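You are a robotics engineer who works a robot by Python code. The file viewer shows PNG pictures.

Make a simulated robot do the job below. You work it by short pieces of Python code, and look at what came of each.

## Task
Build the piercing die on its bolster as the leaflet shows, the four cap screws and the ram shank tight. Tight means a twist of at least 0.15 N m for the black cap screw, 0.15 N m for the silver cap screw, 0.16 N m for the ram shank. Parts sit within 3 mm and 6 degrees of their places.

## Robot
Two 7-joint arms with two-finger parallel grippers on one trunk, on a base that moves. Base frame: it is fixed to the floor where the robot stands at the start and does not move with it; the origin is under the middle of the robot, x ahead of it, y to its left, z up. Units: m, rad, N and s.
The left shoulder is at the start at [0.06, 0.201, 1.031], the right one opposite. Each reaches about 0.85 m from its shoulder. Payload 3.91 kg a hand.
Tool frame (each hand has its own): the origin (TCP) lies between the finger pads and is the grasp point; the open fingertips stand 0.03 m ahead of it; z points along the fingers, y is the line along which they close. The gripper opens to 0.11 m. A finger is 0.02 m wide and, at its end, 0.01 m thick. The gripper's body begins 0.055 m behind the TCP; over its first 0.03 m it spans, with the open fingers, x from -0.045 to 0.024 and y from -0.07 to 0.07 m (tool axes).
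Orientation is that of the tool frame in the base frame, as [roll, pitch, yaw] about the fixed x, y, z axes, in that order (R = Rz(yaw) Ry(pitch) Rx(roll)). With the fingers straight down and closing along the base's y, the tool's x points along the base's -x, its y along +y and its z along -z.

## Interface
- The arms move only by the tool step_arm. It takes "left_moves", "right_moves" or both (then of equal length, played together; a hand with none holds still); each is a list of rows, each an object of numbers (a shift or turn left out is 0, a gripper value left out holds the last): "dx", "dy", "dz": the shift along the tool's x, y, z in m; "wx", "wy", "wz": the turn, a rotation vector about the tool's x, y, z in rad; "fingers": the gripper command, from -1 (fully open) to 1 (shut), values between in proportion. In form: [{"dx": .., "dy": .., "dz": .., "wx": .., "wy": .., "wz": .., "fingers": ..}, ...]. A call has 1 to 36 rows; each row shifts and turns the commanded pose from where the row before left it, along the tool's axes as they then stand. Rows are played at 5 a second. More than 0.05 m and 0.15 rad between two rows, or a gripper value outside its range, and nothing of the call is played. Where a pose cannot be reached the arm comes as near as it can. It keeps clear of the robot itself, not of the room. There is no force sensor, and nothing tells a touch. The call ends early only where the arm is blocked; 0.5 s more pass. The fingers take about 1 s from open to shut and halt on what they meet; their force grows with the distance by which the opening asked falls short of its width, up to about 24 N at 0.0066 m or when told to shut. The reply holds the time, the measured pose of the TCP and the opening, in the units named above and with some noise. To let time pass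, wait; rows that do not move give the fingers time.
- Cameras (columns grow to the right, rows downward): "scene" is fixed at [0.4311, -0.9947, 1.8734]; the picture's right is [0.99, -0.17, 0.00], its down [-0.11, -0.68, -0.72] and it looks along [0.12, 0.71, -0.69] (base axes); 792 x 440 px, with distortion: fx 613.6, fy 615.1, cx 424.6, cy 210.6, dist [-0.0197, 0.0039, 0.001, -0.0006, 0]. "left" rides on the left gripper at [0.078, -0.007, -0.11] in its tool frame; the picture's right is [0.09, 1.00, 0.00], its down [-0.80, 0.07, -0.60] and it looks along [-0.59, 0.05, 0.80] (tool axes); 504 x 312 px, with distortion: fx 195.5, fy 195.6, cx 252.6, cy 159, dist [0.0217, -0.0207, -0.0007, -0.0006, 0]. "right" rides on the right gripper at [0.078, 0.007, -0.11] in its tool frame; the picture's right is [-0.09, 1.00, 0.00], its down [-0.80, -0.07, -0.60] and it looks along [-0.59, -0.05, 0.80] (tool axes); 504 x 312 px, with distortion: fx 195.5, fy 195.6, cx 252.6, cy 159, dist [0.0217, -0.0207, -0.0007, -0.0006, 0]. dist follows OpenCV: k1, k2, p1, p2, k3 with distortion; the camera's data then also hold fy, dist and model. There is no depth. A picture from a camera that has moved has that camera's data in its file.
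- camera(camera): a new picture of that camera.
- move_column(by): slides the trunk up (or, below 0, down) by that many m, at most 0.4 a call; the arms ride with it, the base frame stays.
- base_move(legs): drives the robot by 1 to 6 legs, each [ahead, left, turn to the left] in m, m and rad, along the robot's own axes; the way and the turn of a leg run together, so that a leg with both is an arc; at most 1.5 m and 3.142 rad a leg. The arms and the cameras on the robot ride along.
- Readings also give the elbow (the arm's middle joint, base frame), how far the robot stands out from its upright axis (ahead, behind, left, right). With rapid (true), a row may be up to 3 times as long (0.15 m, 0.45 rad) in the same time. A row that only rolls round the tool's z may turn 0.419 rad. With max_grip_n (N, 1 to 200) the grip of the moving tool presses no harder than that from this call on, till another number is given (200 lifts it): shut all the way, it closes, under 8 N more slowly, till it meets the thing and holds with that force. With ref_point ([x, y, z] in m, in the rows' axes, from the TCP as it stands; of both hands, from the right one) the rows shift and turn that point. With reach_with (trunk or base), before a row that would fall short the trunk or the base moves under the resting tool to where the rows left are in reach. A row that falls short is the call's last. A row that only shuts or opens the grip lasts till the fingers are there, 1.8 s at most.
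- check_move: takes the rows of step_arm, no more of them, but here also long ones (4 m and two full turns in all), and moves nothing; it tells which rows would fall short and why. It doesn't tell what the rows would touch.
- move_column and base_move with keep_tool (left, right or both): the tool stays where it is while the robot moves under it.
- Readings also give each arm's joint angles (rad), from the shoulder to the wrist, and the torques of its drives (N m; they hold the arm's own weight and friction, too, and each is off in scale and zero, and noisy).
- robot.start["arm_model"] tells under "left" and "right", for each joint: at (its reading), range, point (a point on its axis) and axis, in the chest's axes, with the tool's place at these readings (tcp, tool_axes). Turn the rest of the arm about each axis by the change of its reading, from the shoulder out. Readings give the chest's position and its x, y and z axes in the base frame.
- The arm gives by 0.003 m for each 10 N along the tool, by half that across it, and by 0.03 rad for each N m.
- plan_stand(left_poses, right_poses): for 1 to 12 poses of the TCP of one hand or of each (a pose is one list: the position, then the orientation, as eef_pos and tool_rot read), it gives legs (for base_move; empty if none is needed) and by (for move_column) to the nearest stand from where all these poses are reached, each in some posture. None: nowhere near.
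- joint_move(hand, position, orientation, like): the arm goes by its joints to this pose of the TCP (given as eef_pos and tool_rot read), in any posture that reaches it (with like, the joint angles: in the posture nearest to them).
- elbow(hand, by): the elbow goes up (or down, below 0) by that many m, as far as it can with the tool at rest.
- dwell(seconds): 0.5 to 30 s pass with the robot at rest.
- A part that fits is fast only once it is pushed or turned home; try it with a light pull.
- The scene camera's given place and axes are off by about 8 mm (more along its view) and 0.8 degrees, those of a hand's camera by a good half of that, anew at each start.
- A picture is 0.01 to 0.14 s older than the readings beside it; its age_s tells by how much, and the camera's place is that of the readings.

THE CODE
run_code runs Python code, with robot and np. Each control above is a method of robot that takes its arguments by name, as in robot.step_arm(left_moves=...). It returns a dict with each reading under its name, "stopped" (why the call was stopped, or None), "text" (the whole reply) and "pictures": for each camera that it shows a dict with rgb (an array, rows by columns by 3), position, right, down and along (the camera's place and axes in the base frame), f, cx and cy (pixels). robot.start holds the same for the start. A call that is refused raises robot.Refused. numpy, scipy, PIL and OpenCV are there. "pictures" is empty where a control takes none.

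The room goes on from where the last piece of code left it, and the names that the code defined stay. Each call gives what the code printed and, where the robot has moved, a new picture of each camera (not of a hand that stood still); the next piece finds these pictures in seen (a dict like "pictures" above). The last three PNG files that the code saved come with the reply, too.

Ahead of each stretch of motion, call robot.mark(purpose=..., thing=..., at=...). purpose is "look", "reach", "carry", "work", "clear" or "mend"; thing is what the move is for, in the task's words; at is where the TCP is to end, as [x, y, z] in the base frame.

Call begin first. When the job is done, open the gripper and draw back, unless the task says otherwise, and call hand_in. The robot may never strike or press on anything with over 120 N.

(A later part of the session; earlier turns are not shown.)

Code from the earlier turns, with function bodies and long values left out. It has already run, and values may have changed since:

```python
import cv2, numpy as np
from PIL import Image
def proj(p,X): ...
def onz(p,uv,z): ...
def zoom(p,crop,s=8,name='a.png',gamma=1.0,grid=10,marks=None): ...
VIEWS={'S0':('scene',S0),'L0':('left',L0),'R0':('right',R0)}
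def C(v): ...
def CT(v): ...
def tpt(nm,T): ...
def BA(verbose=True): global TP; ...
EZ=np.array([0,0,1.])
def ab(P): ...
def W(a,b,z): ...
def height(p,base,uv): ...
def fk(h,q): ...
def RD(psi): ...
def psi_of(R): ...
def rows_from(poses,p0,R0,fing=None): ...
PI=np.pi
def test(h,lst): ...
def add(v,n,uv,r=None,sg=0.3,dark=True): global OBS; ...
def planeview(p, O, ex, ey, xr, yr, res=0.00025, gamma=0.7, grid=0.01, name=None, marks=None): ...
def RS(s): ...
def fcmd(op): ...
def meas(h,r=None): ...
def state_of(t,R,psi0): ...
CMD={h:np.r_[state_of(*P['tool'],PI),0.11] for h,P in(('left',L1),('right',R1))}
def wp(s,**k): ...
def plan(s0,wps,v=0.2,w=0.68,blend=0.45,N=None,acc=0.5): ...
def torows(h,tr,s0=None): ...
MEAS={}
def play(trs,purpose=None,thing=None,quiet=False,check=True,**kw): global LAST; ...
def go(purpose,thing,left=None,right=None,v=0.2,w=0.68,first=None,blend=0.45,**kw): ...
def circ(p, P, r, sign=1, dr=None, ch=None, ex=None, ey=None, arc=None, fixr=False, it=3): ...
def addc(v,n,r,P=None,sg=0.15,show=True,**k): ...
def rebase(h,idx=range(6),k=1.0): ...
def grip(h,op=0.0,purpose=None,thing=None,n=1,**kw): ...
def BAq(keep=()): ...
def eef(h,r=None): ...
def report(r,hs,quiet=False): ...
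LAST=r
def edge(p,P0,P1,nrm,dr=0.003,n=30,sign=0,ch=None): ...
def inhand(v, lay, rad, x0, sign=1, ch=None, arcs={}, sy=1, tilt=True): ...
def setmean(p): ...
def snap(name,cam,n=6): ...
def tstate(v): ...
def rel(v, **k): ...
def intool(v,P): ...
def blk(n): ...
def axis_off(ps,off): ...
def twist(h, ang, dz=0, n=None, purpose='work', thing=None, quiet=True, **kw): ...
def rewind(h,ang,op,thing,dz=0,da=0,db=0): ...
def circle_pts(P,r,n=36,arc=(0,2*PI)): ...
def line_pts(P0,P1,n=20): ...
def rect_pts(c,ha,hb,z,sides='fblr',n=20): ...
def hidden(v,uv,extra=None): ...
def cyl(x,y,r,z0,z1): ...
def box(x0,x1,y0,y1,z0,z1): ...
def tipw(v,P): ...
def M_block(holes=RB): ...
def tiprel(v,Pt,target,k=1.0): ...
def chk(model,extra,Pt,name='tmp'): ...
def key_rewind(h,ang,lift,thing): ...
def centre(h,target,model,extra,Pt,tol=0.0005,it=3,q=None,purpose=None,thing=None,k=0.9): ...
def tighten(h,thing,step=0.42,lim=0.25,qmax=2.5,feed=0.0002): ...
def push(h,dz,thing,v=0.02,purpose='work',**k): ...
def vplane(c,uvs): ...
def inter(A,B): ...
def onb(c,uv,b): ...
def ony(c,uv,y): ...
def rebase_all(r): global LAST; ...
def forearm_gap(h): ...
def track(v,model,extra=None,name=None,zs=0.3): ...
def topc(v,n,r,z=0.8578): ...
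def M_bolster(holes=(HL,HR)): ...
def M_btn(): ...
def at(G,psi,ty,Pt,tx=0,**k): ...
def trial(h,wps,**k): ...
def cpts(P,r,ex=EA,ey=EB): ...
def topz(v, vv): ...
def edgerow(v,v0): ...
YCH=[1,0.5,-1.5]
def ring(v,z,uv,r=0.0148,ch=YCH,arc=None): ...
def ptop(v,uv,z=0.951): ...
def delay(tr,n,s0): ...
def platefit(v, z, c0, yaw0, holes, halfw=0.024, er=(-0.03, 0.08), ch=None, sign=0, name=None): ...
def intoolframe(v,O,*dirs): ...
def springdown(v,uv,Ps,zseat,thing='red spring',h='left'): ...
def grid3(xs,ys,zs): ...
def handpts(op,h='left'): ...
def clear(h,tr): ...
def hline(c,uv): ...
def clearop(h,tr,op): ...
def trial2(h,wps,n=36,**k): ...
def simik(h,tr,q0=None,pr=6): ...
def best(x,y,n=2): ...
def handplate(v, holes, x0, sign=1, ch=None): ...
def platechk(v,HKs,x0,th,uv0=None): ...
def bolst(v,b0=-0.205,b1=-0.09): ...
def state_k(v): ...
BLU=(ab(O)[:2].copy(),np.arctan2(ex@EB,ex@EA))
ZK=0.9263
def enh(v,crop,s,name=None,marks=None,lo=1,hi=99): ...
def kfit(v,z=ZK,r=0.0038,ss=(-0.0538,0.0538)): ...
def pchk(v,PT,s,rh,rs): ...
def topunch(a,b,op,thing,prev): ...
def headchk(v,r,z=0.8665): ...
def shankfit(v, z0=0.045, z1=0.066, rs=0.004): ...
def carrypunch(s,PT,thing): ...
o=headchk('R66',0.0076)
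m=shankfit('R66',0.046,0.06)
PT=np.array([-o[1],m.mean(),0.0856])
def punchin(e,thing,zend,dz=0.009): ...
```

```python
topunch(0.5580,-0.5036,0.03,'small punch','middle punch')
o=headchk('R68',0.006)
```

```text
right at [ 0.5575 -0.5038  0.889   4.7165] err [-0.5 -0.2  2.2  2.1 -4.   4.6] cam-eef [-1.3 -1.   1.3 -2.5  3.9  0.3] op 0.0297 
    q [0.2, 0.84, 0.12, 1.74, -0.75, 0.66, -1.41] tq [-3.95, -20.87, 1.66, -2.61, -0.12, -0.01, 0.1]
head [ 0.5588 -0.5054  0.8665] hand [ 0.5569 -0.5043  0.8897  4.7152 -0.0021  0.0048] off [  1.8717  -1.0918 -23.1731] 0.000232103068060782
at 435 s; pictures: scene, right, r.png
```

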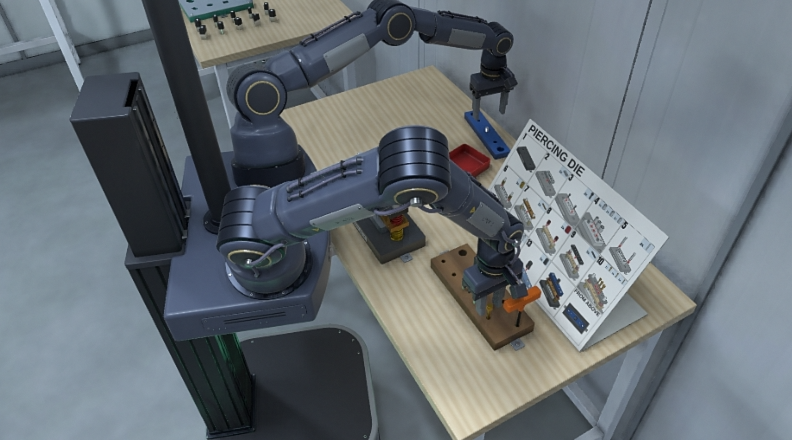

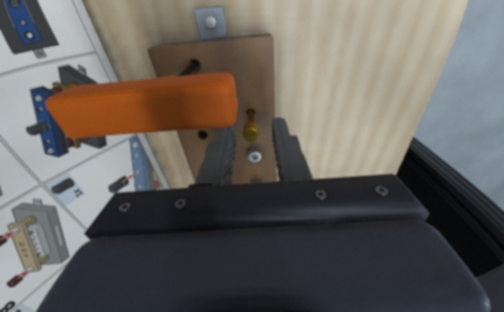

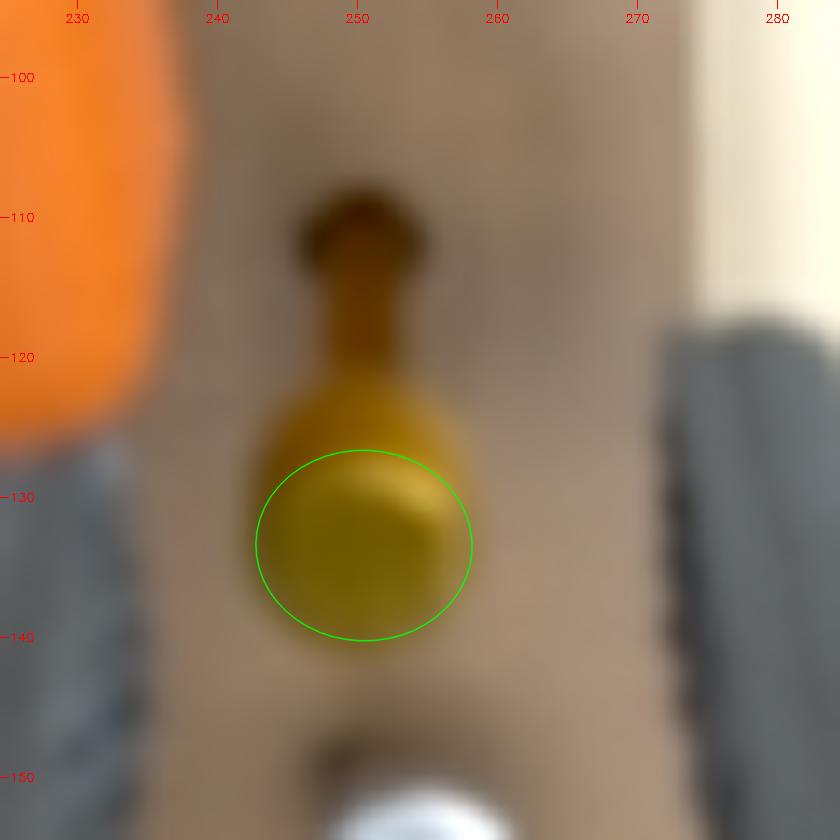

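```python
play({'right':np.array([wp(CMD['right'],da=0.0016,db=-0.0004,dz=-0.0018,op=0.022)]*2)},'reach','small punch',quiet=True)
grip('right',0.0,'reach','small punch')
o=headchk('R69',0.006); m=shankfit('R69',0.046,0.06,0.0025)
PT=np.array([-o[1]*0.6,m.mean(),tstate('R69')[2]-0.8015]); print(PT)
carrypunch(0.0267,PT,'small punch')
def pchk2(v,PT,s,rh,rs):
    snap(v,'right',16); c=C(v); o=kfit(v,ss=(-0.0538,))[0]
    Qh,r,e_=circ(c,W(o[0]-0.0002,o[1]+s+0.0538,ZK),rh,1,dr=0.0015,arc=(PI*1.0,PI*2.0),fixr=True); print('hole direct',ab(Qh),e_)
    return pchk(v,PT,s,rh,rs)
e=pchk2('R70',PT,0.0267,0.0038,0.0025)
```

```text
right at [ 0.5578 -0.5041  0.8875  4.7165] err [-1.8 -0.1  2.5  2.1 -4.   2.6] cam-eef [ 1.1 -1.4  0.1 -1.3  2.7 -0.5] op 0.0117 
    q [0.2, 0.85, 0.12, 1.73, -0.75, 0.66, -1.41] tq [-3.79, -21.48, 1.76, -2.43, -0.13, -0.07, 0.06]
head [ 0.5585 -0.5045  0.8665] hand [ 0.5583 -0.5048  0.8876  4.7158 -0.0027  0.0023] off [  0.2469   0.2748 -21.0595] 0.00027209756926653827
shank y [-0.5397 -0.787 ] r [2.0529 2.3586]
[-0.0002 -0.0007  0.0861]
right at [ 0.5026 -0.0926  1.0171  4.7165] err [ 1.9 -0.6  3.9  4.1 -4.   2.6] cam-eef [-1.1 -2.5  0.1 -0.9  3.5 -1. ] op 0.0117 
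    q [-0.72, 0.88, 0.36, 1.75, -0.58, 0.94, -0.47] tq [-2.41, -19.9, 1.8, -3.6, -0.15, -0.12, 0.1]
  screw hole -0.0538 [ 0.5024 -0.1725  0.9263] r 4.12 e 0.08
hole direct [ 0.5021 -0.0921  0.9263] 0.00016816475842767401
  screw hole -0.0538 [ 0.5024 -0.1725  0.9263] r 4.11 e 0.09
tip [ 0.5029 -0.0935  0.9311] to hole [-0.7096  1.4489 -4.768 ]
at 442 s; pictures: scene, right, r.png, s.png
```

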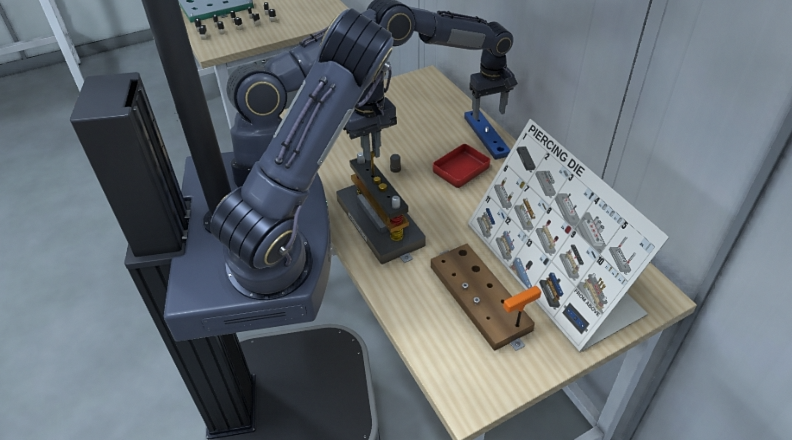

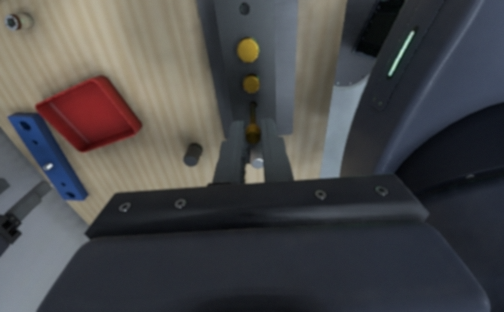

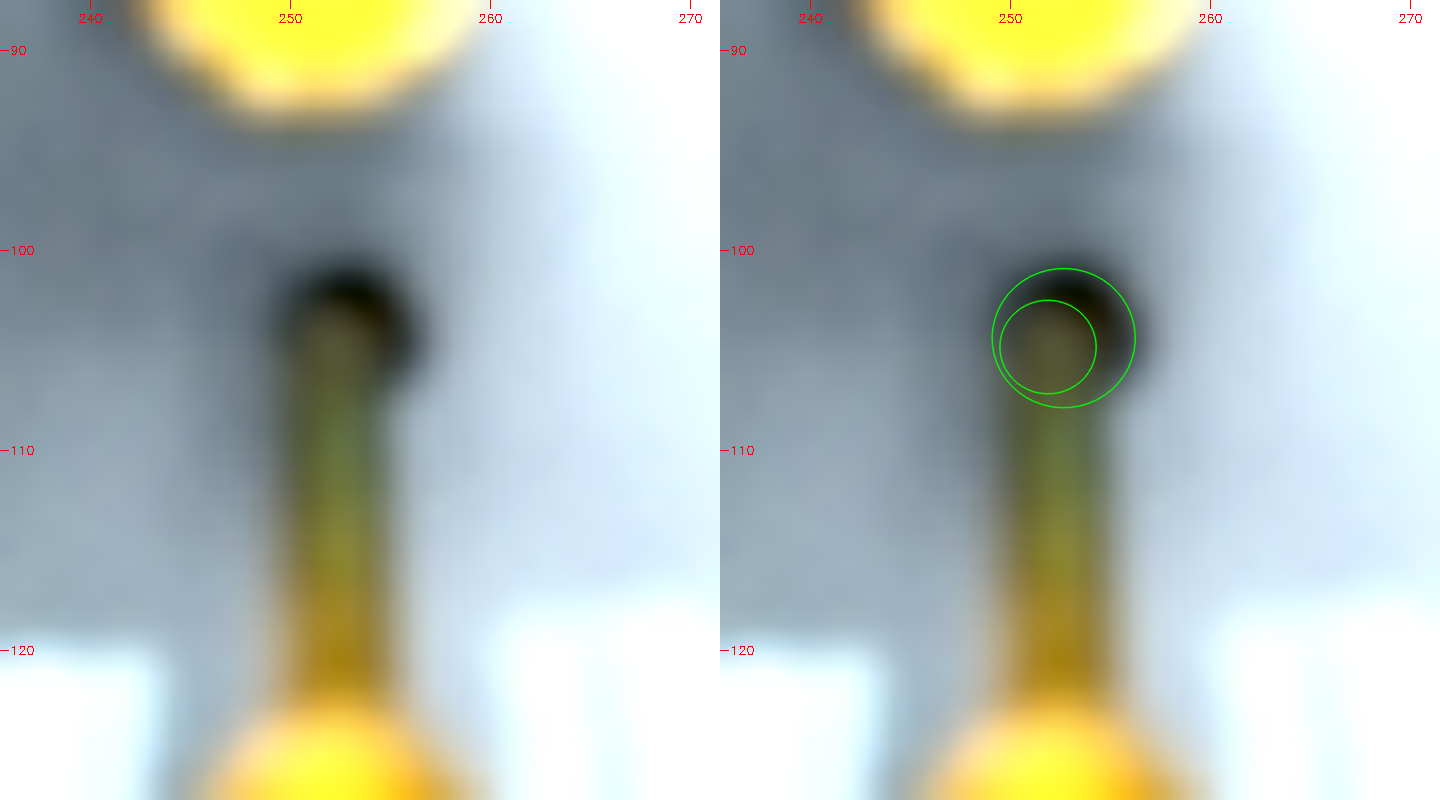

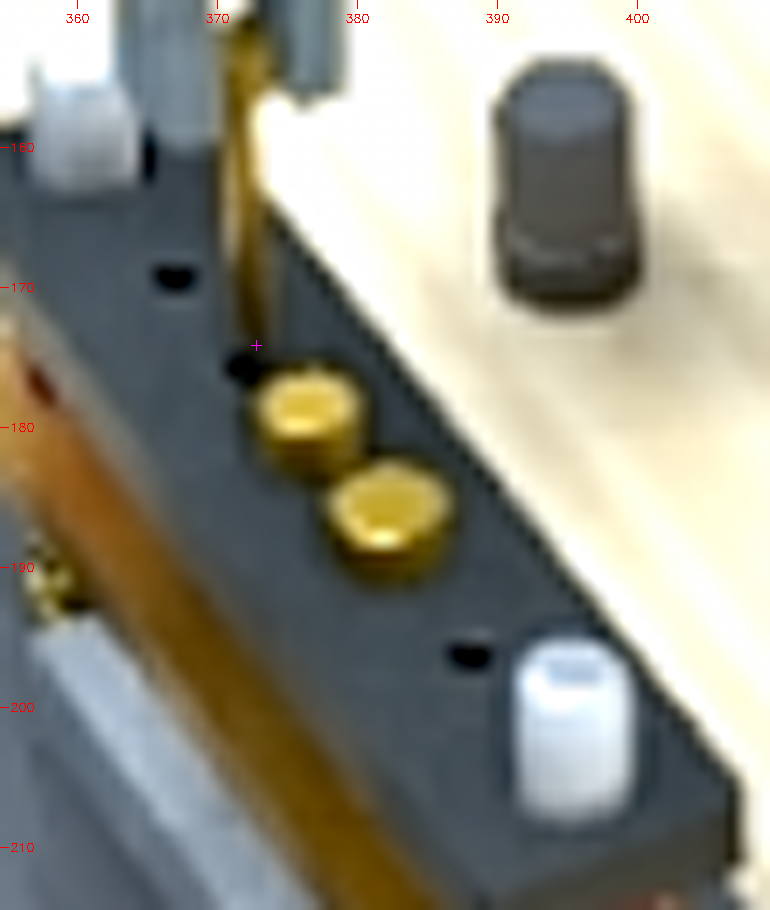

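```python
z0=MEAS['right'][2]
go('carry','small punch',right=[dict(da=-0.0006,db=0.0011,dz=-0.002),dict(dz=-0.008)],v=0.02,quiet=True)
m=MEAS['right'][2]-z0; print(m,LAST['right_joint torques'])
if m<-0.008: push('right',0.9570-MEAS['right'][2]-0.002,'small punch',v=0.05,purpose='carry')
snap('tmp','right',6); print(tstate('tmp')); enh('tmp',(215,40,295,170),8,'r.png');
```

```text
-0.012699999999999934 [-2.31, -19.73, 1.87, -2.91, 0.07, 0.08, 0.11]
moved -45.8 of -49.4 pos [ 0.4999 -0.0909  0.9586] err [-0.2 -0.   4.8  4.1 -2.   6.6] op 0.0117 tq [-2.5, -13.1, 1.21, -0.67, 0.29, 0.1, 0.01]
[ 0.5008 -0.0912  0.9589  4.7161 -0.0013  0.006 ]
at 445 s; pictures: scene, right, r.png
```

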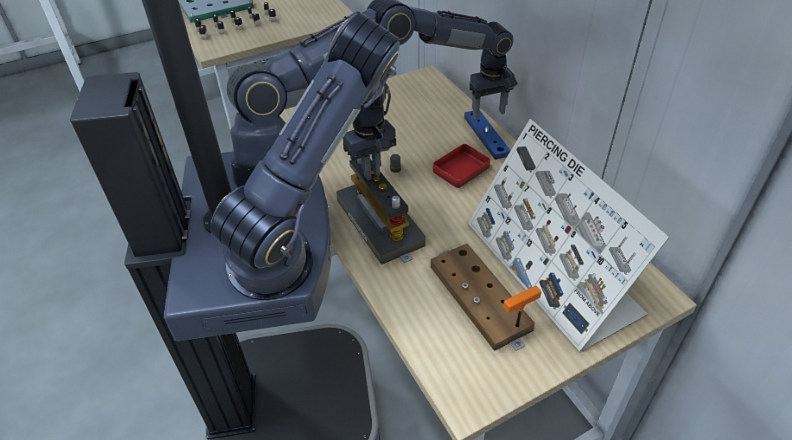

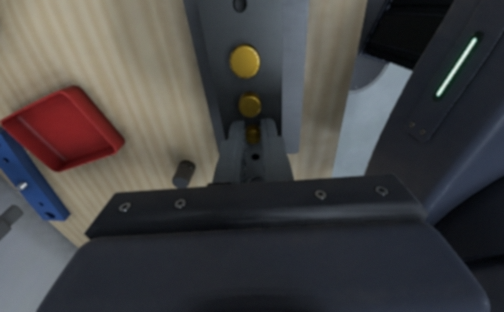

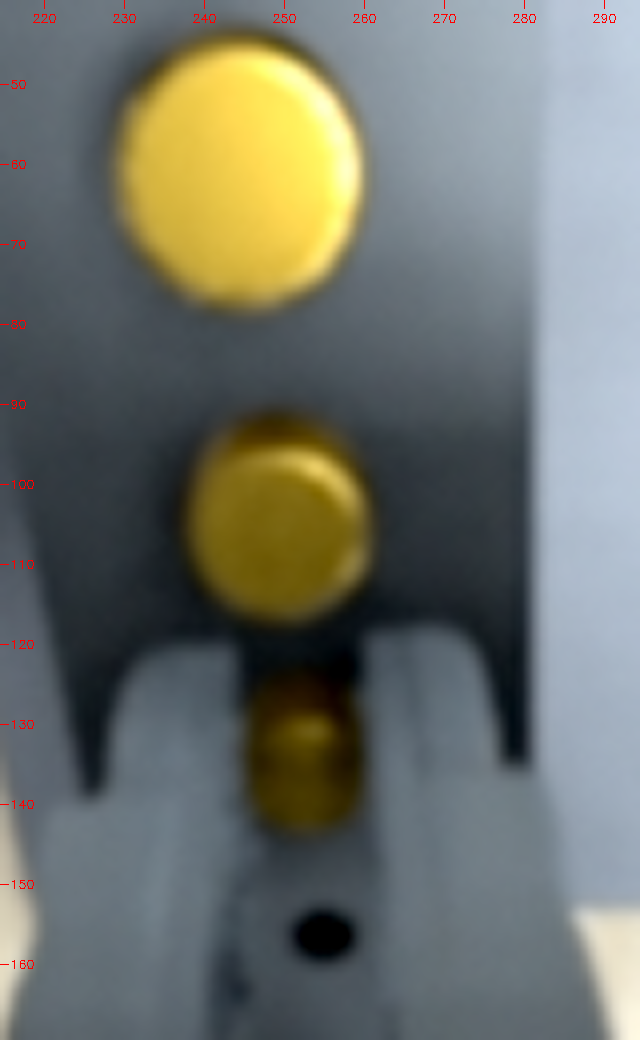

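```python
robot.mark(purpose='clear',thing='small punch',at=W(*CMD['right'][:2],1.0).round(3).tolist())
play({'right':np.array([wp(CMD['right'],dz=0.003,op=0.028)]*3)},quiet=True)
g=dict(a=0.5582,b=-0.4140,z=0.8565,psi=1.5*PI,ty=0,tx=0)
trR=plan(CMD['right'],[dict(z=1.015),dict(a=0.54,b=-0.33,z=1.0),g|dict(z=0.92),g],v=0.22,blend=0.35)
wl=rel('L43',a=BLU[0][0],b=BLU[0][1],z=0.8305,psi=1.5*PI+BLU[1],ty=0,tx=0)|dict(op=0.066)
trL=plan(CMD['left'],[wl|dict(z=wl['z']+0.04),wl],v=0.07); clear('left',trL)
play({'left':delay(trL,4,CMD['left']),'right':trR},'reach','top plate')
q=snap('L44','left',8)
BH=[(0.0538,0.005,None),(-0.0538,0.005,None),(-0.0878,0.0105,(0.3,PI-0.3))]
O,ex,ey=platefit('L44',0.817,BLU[0],BLU[1],BH[1:],er=(-0.08,-0.015),name='l.png',sign=1); print(tstate('L44'))
snap('R71','right',10); enh('R71',(225,95,285,155),14,'r.png');
```

```text
min gaps mm leaflet,wall,table,pillars [178.  26.  -0. 351.] at rows [0 4 7 0] of 8
left at [0.9252 0.0408 0.83   4.5625] err [ 1.3 -2.   1.8  3.4  1.6  1.2] cam-eef [ 0.8 -0.2  1.3 -1.5 -0.   1. ] op 0.0659 
    q [0.33, 1.38, -0.19, 0.5, -0.16, 1.14, 1.46] tq [-6.99, -22.19, 0.42, -8.18, 0.0, 0.27, -0.04]
right at [ 0.5591 -0.4163  0.8577  4.7145] err [ 0.9 -2.3  1.2  2.1 -2.   4.6] cam-eef [-0.4 -0.7 -1.1  1.8  0.7 -1.1] op 0.0276 
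    q [0.0, 0.96, 0.08, 1.81, -0.86, 0.55, -1.09] tq [-3.8, -21.53, 1.36, -1.64, -0.18, -0.09, 0.11]
  hole -0.0538 d -0.01 -0.19 r 5.56 e 0.10
  hole -0.0878 d -0.07 0.18 r 10.50 e 0.12
  edges [[0.17, 0.05], [-0.06, -0.06]]
L44 plate [0.9252 0.0397] yaw -0.1538
[ 0.9256  0.0407  0.8307  4.5617  0.001  -0.0001]
at 449 s; pictures: scene, right, left, l.png, r.png
```

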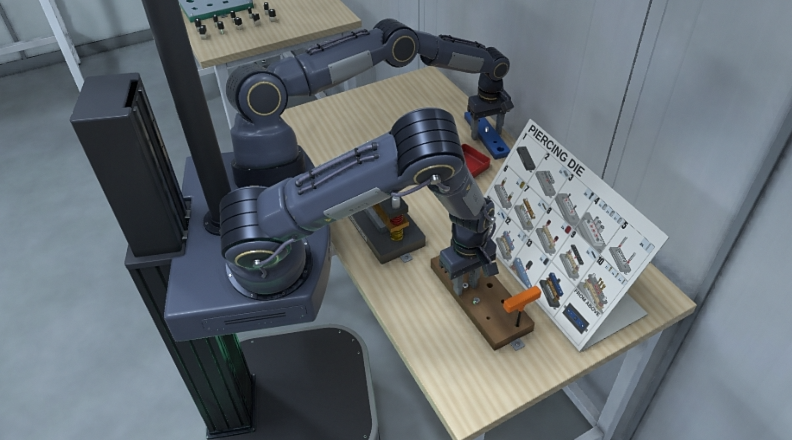

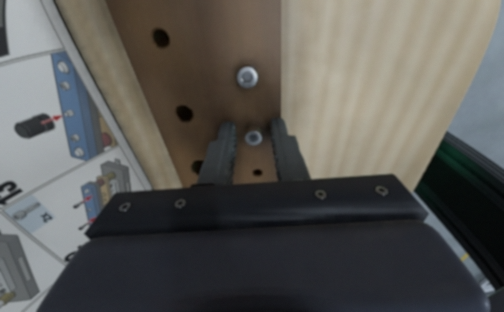

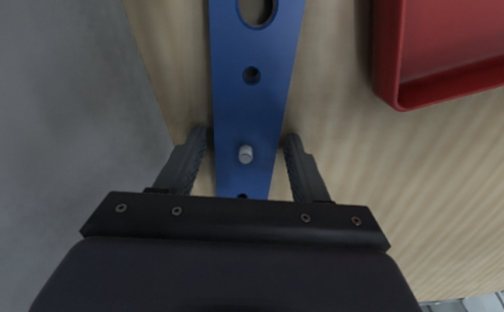

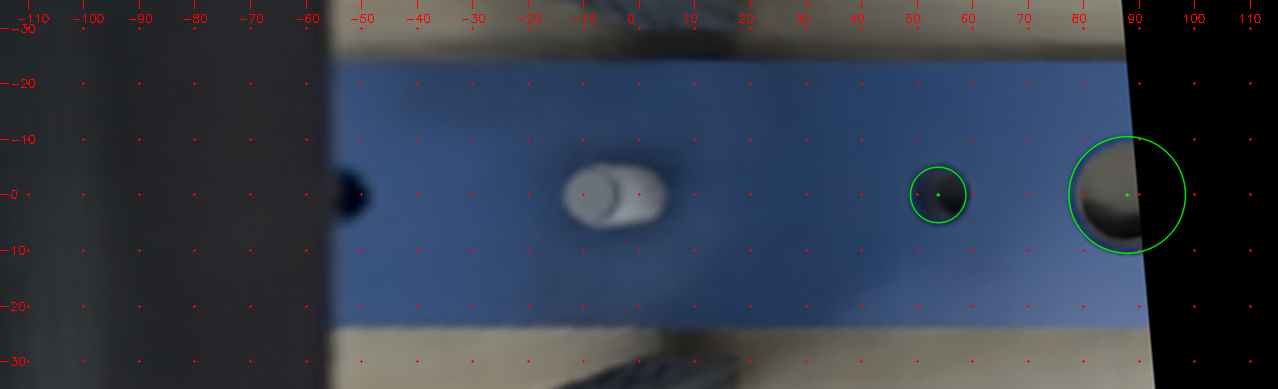

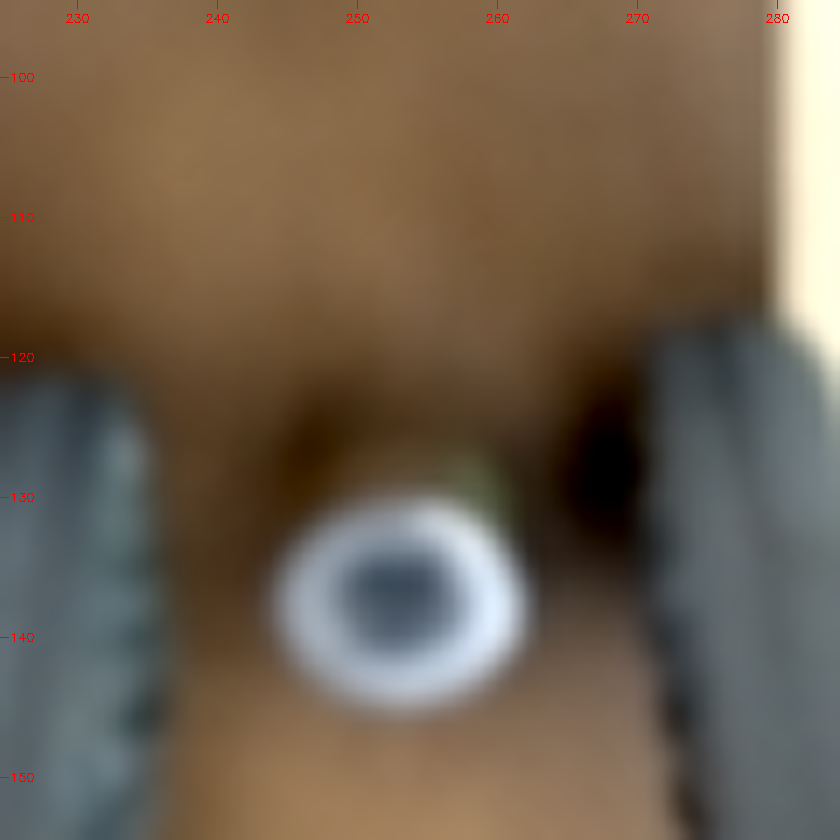

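```python
def scrchk(v,z=0.8348,uv=(253,137)):
    snap(v,'right',10); c=C(v); s=tstate(v)
    Q,rr,e=circ(c,onz(c,np.array(uv,float),z),0.0065,-1,dr=0.002,ch=[-0.3,0.3,1]); t,R=VIEWS[v][1]['tool']
    print('head',ab(Q),'r %.2f e %.2f'%(rr*1e3,e*1e3),'hand',s,'off',(ab(Q)-s[:3])*1e3,'tool',(R.T@(Q-t)*1e3).round(2))
    enh(v,(225,105,285,160),14,'r.png',marks=[proj(c,cpts(Q,rr))]); return ab(Q)-s[:3],R.T@(Q-t)
o,_=scrchk('R71')
play({'right':np.array([wp(CMD['right'],da=0.8*o[0],db=0.8*o[1],op=0.022)]*2)},'reach','silver cap screw',quiet=True)
robot.mark(purpose='reach',thing='top plate',at=W(*CMD['left'][:3]).round(3).tolist())
play({h:np.array([wp(CMD[h],op=0)]) for h in('left','right')},check=False)
o,ST=scrchk('R72',uv=(253,135))
snap('L45','left',8)
HB=[(0.0878,0.0105,(PI/2-0.2,1.5*PI+0.2)),(0.0538,0.0053,None)]
t8,R8_=handplate('L45',HB,[0.001,0,0.0137,0,0]); c=C('L45'); O,ex,ey=platefit('L45',0.817,(0.9252,0.0397),-0.152,BH[1:],er=(-0.08,-0.015),sign=1); BP=intoolframe('L45',O,ex,ey,EZ); print(BP)
```

```text
head [ 0.559  -0.4145  0.8348] r 6.61 e 0.08 hand [ 0.5589 -0.4167  0.8572  4.7154 -0.0017  0.0041] off [  0.107    2.2577 -22.3654] tool [-2.22 -0.02 22.37]
left at [0.9251 0.0418 0.8293 4.5625] err [ 1.2 -1.   1.1  3.4  0.6  1.2] cam-eef [ 0.4 -1.1  1.8 -1.7  1.9 -1. ] op 0.0479 
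    q [0.33, 1.38, -0.19, 0.5, -0.16, 1.14, 1.46] tq [-7.63, -22.41, 0.78, -7.09, 0.12, -0.79, -0.03]
right at [ 0.558  -0.4137  0.8557  4.7165] err [-0.3 -1.5 -0.8  4.1 -2.   2.6] cam-eef [ 0.1 -0.5  1.4 -1.6  2.4 -2.9] op 0.0123 
    q [-0.0, 0.96, 0.08, 1.82, -0.86, 0.55, -1.08] tq [-3.72, -20.64, 1.48, -1.81, -0.1, -0.01, 0.06]
head [ 0.5571 -0.4146  0.8348] r 6.37 e 0.41 hand [ 0.5581 -0.414   0.8564  4.7157 -0.0008  0.0012] off [ -0.9483  -0.636  -21.5845] tool [ 0.65  0.98 21.58]
L45 in hand [ 1.45  0.09 12.85 -1.41 -0.  ] rms px 0.00
  hole -0.0538 d -0.08 -0.15 r 5.50 e 0.27
  hole -0.0878 d 0.62 -0.32 r 10.50 e 1.12
  edges [[0.23, 0.14], [-0.22, -0.12]]
L45 plate [0.9252 0.0397] yaw -0.1499
[array([ 0.0015, -0.0001,  0.0132]), array([-0.0009, -1.    , -0.0011]), array([-1.    ,  0.0009, -0.0009]), array([ 0.0009,  0.0011, -1.    ])]
at 451 s; pictures: scene, right, left, r.png
```

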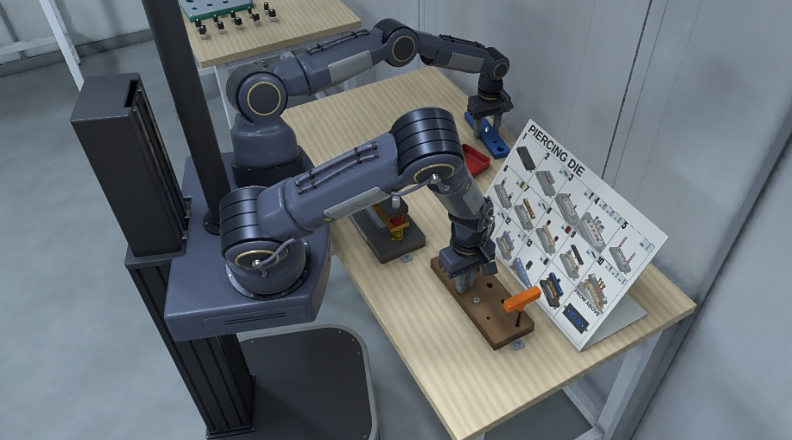

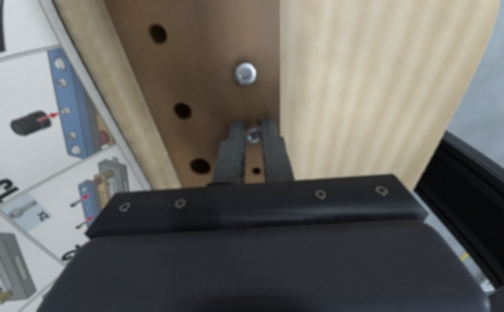

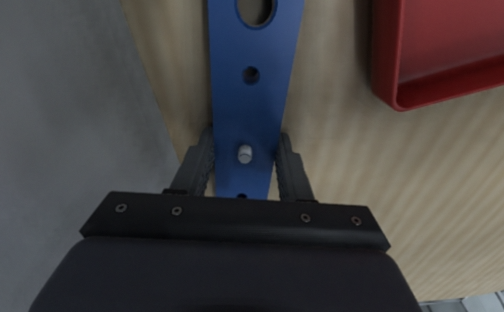

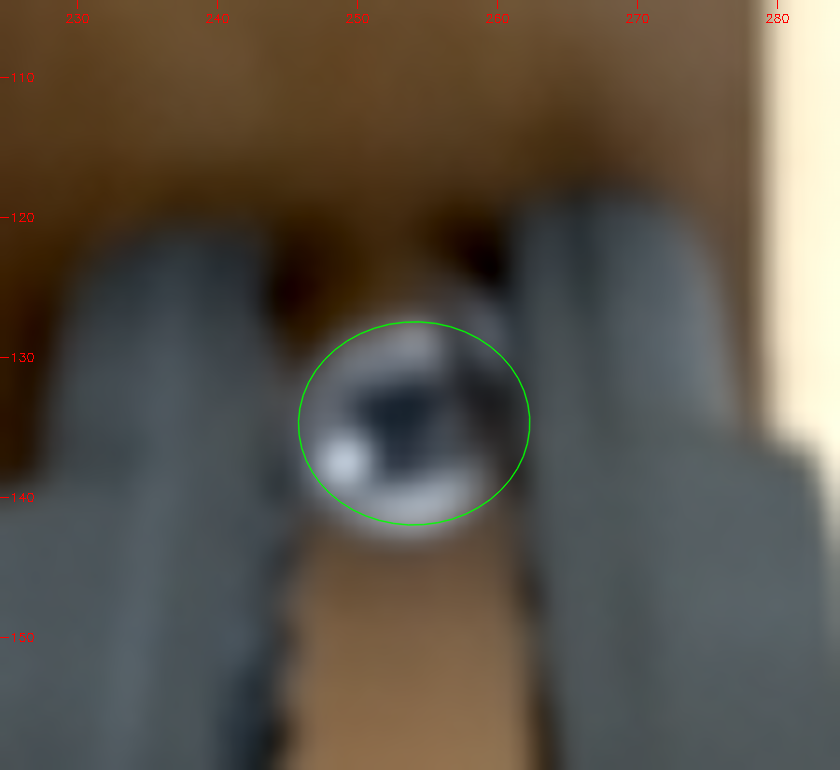

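```python
g=dict(a=0.5020,b=-0.1168,z=0.964+0.0317+0.001,psi=1.5*PI+0.012,ty=0,tx=0)
w=[dict(z=0.87,da=-0.002),dict(a=0.80,b=0.0,z=0.98,psi=1.5*PI-0.1),dict(a=0.62,b=-0.07,z=1.02,psi=1.5*PI-0.03),g|dict(z=1.018),g]
tr=plan(CMD['left'],w,v=0.14,blend=0.45,acc=0.8); clearop('left',tr,0.048)
play({'left':tr},'carry','top plate')
snap('L46','left',8)
Image.fromarray(np.hstack([zoom(VIEWS[v][1],(195,0,315,205),5,None,0.6) for v in('L45','L46')])).save('l2.png')
platechk('L46',HB,[0.0015,0,0.0137,0,0],0.0185)
```

```text
min gaps mm leaflet,wall,table,pillars [124.  26.   3.  59.] at rows [ 9  0  0 18] of 24
left at [ 0.5006 -0.1171  0.9968  4.7215] err [-1.4 -0.3  0.1 -2.9 -0.   3.6] cam-eef [ 0.7 -1.1  1.6 -0.7  2.3 -1.2] op 0.0479 
    q [-0.64, 0.41, -0.28, 2.33, -0.4, 0.58, 2.64] tq [-3.34, -9.57, 1.15, -5.93, -0.04, -0.15, -0.09]
L46 in hand [  3.24   1.29  16.14 -17.84  -0.  ] rms px 0.00
pillar [ 0.5022 -0.2073  0.951 ] 0.00015724571236415625 holes [ 0.5021 -0.2087  0.9631] [ 0.4975 -0.0331  0.9629]
bolster [array([1.1, 1.2]), array([1., 1.])]
at 456 s; pictures: scene, left, l2.png, l.png
```

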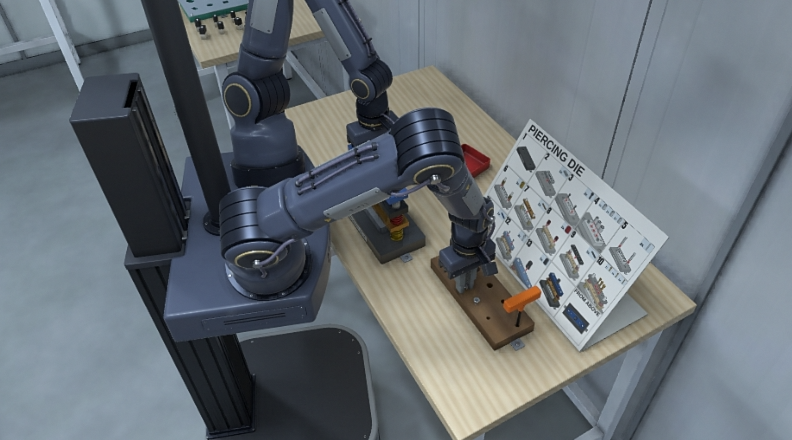

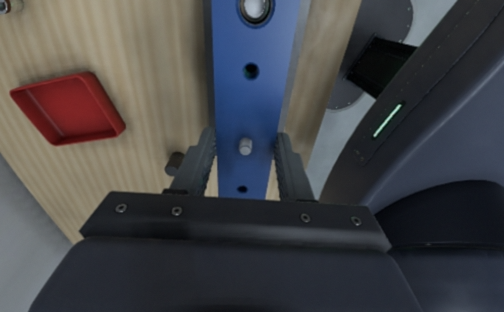

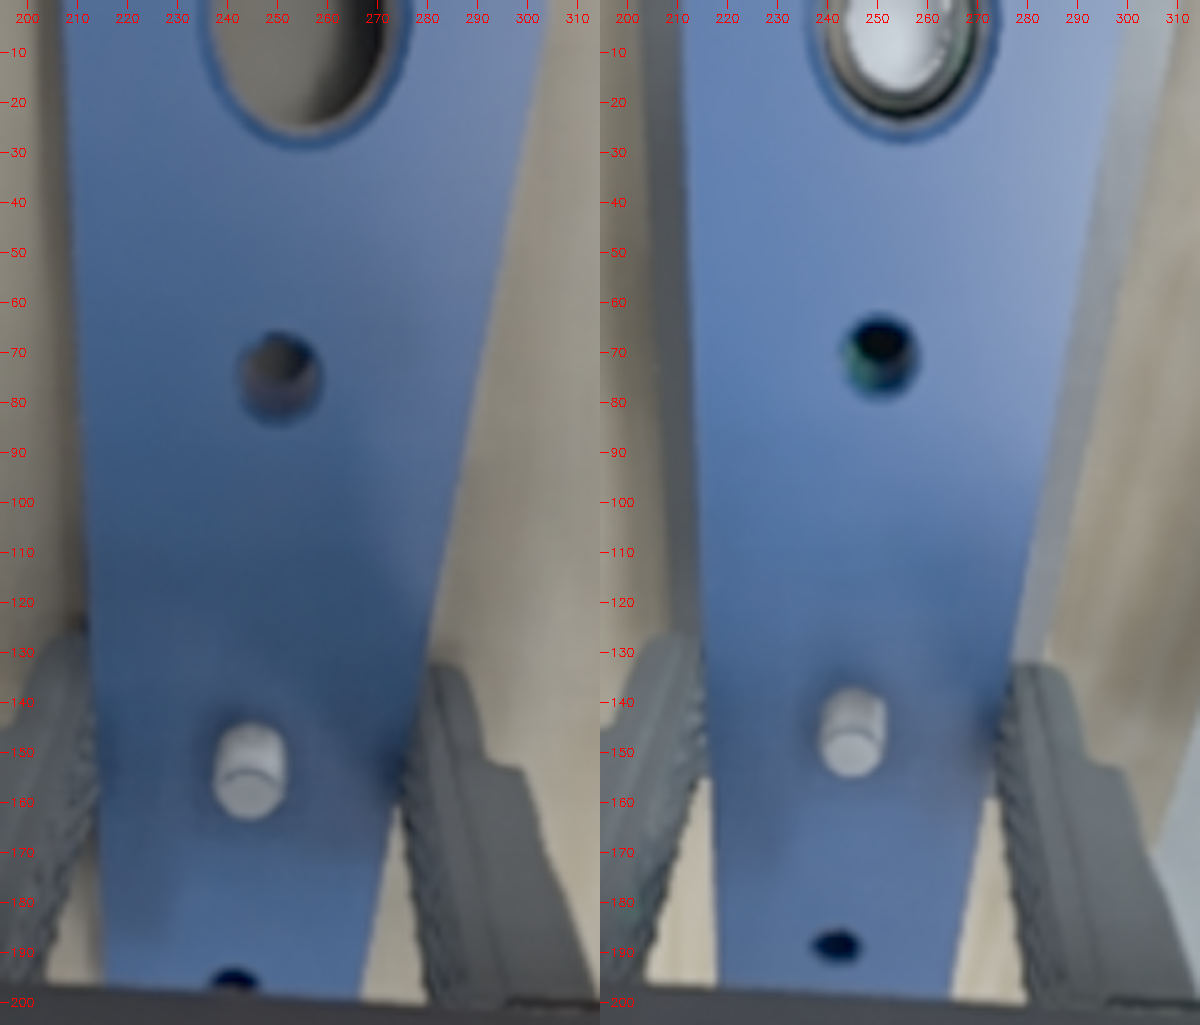

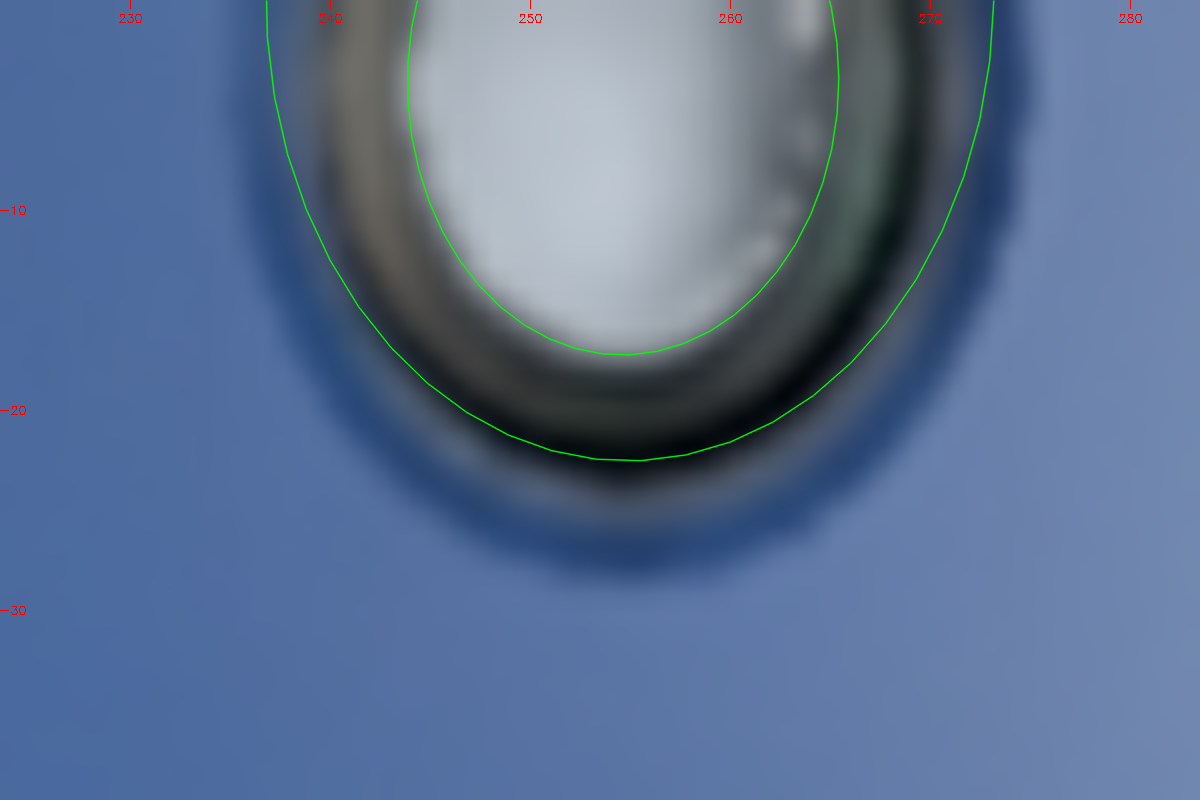

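```python
HB3=[(0.0878,0.0105,(PI/2-0.2,1.5*PI+0.2)),(0.0538,0.0053,None),(-0.0538,0.005,None)]
platechk('L46',HB3,[0.0015,0,0.022,0,0],0.0185)
s=snap('S19','scene',8); zoom(s,(335,120,435,250),8,'s.png',0.8);
```

```text
L46 in hand [ 3.25 -0.03 19.24 -0.38 45.52] rms px 0.39
pillar [ 0.5022 -0.2073  0.951 ] 0.00015682953619459546 holes [ 0.5019 -0.2094  0.964 ] [ 0.5003 -0.034   0.9558]
bolster [array([1.1, 1.2]), array([1., 1.])]
at 456 s; pictures: l.png, s.png
```

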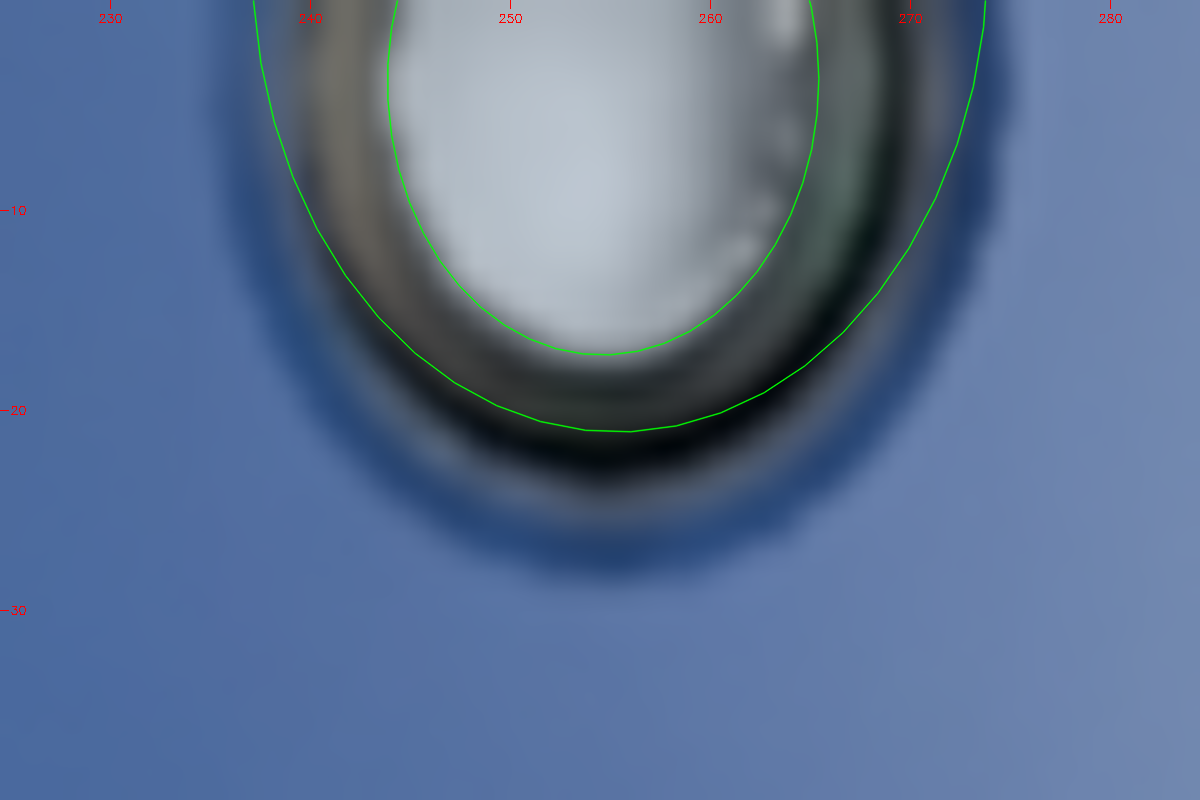

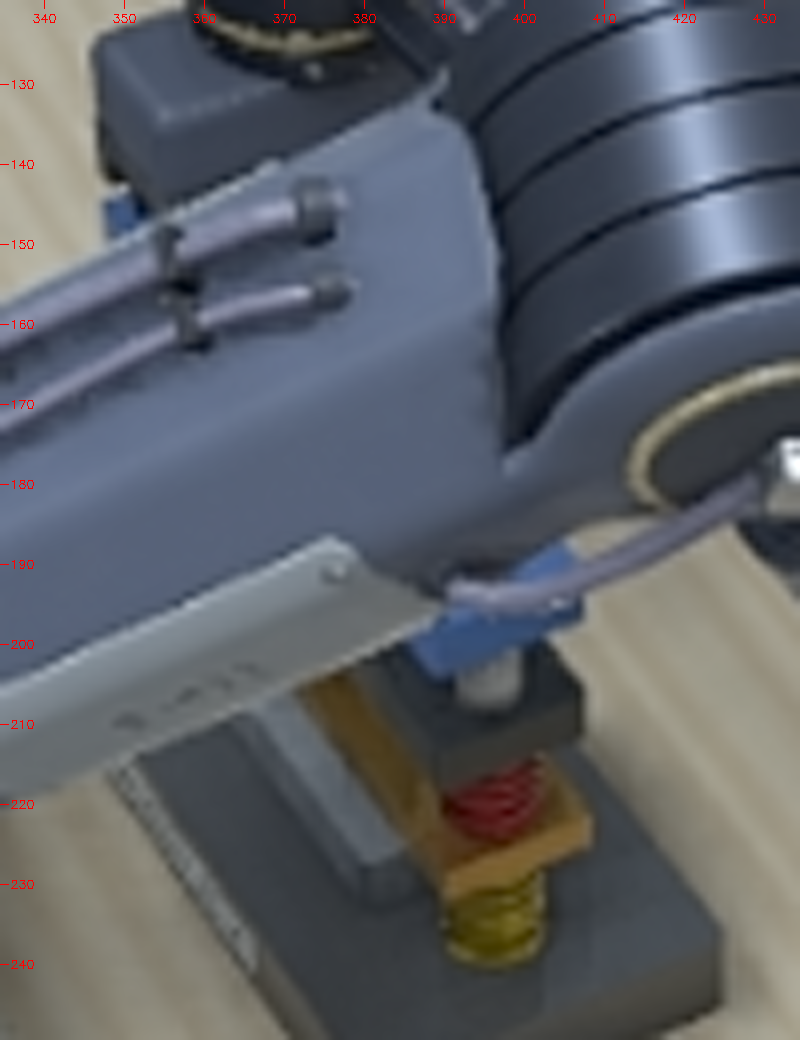

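```python
t0=LAST['left_joint torques']
m=push('left',-0.014,'top plate',v=0.04,purpose='carry',da=0.0002)
snap('L47','left',4)
d=abs(LAST['left_joint torques'][3]-t0[3]); print(d)
if m<-0.012:
    m=push('left',-0.0215,'top plate',v=0.03,purpose='carry')
snap('L48','left',6); print(tstate('L48'))
Image.fromarray(np.hstack([zoom(VIEWS[v][1],(195,0,315,205),4,None,0.6) for v in('L46','L47','L48')])).save('l.png')
s=snap('S20','scene',8); zoom(s,(335,140,435,250),8,'s.png',0.8);
```

```text
moved -12.1 of -14.0 pos [ 0.503  -0.1177  0.9847] err [ 0.8 -0.9  2.  -3.9 -5.  -0.6] op 0.0479 tq [-3.2, -9.75, 1.54, -7.61, 0.13, -0.82, 0.13]
1.6800000000000006
moved -16.3 of -21.5 pos [ 0.5018 -0.1187  0.9684] err [-0.4 -1.9  7.2 -1.9 -4.   0.6] op 0.048 tq [-1.92, -4.95, 0.88, -3.94, 0.22, -1.06, 0.07]
[ 0.5016 -0.1192  0.9687  4.7234 -0.0015  0.0001]
at 459 s; pictures: scene, left, l.png, s.png
```

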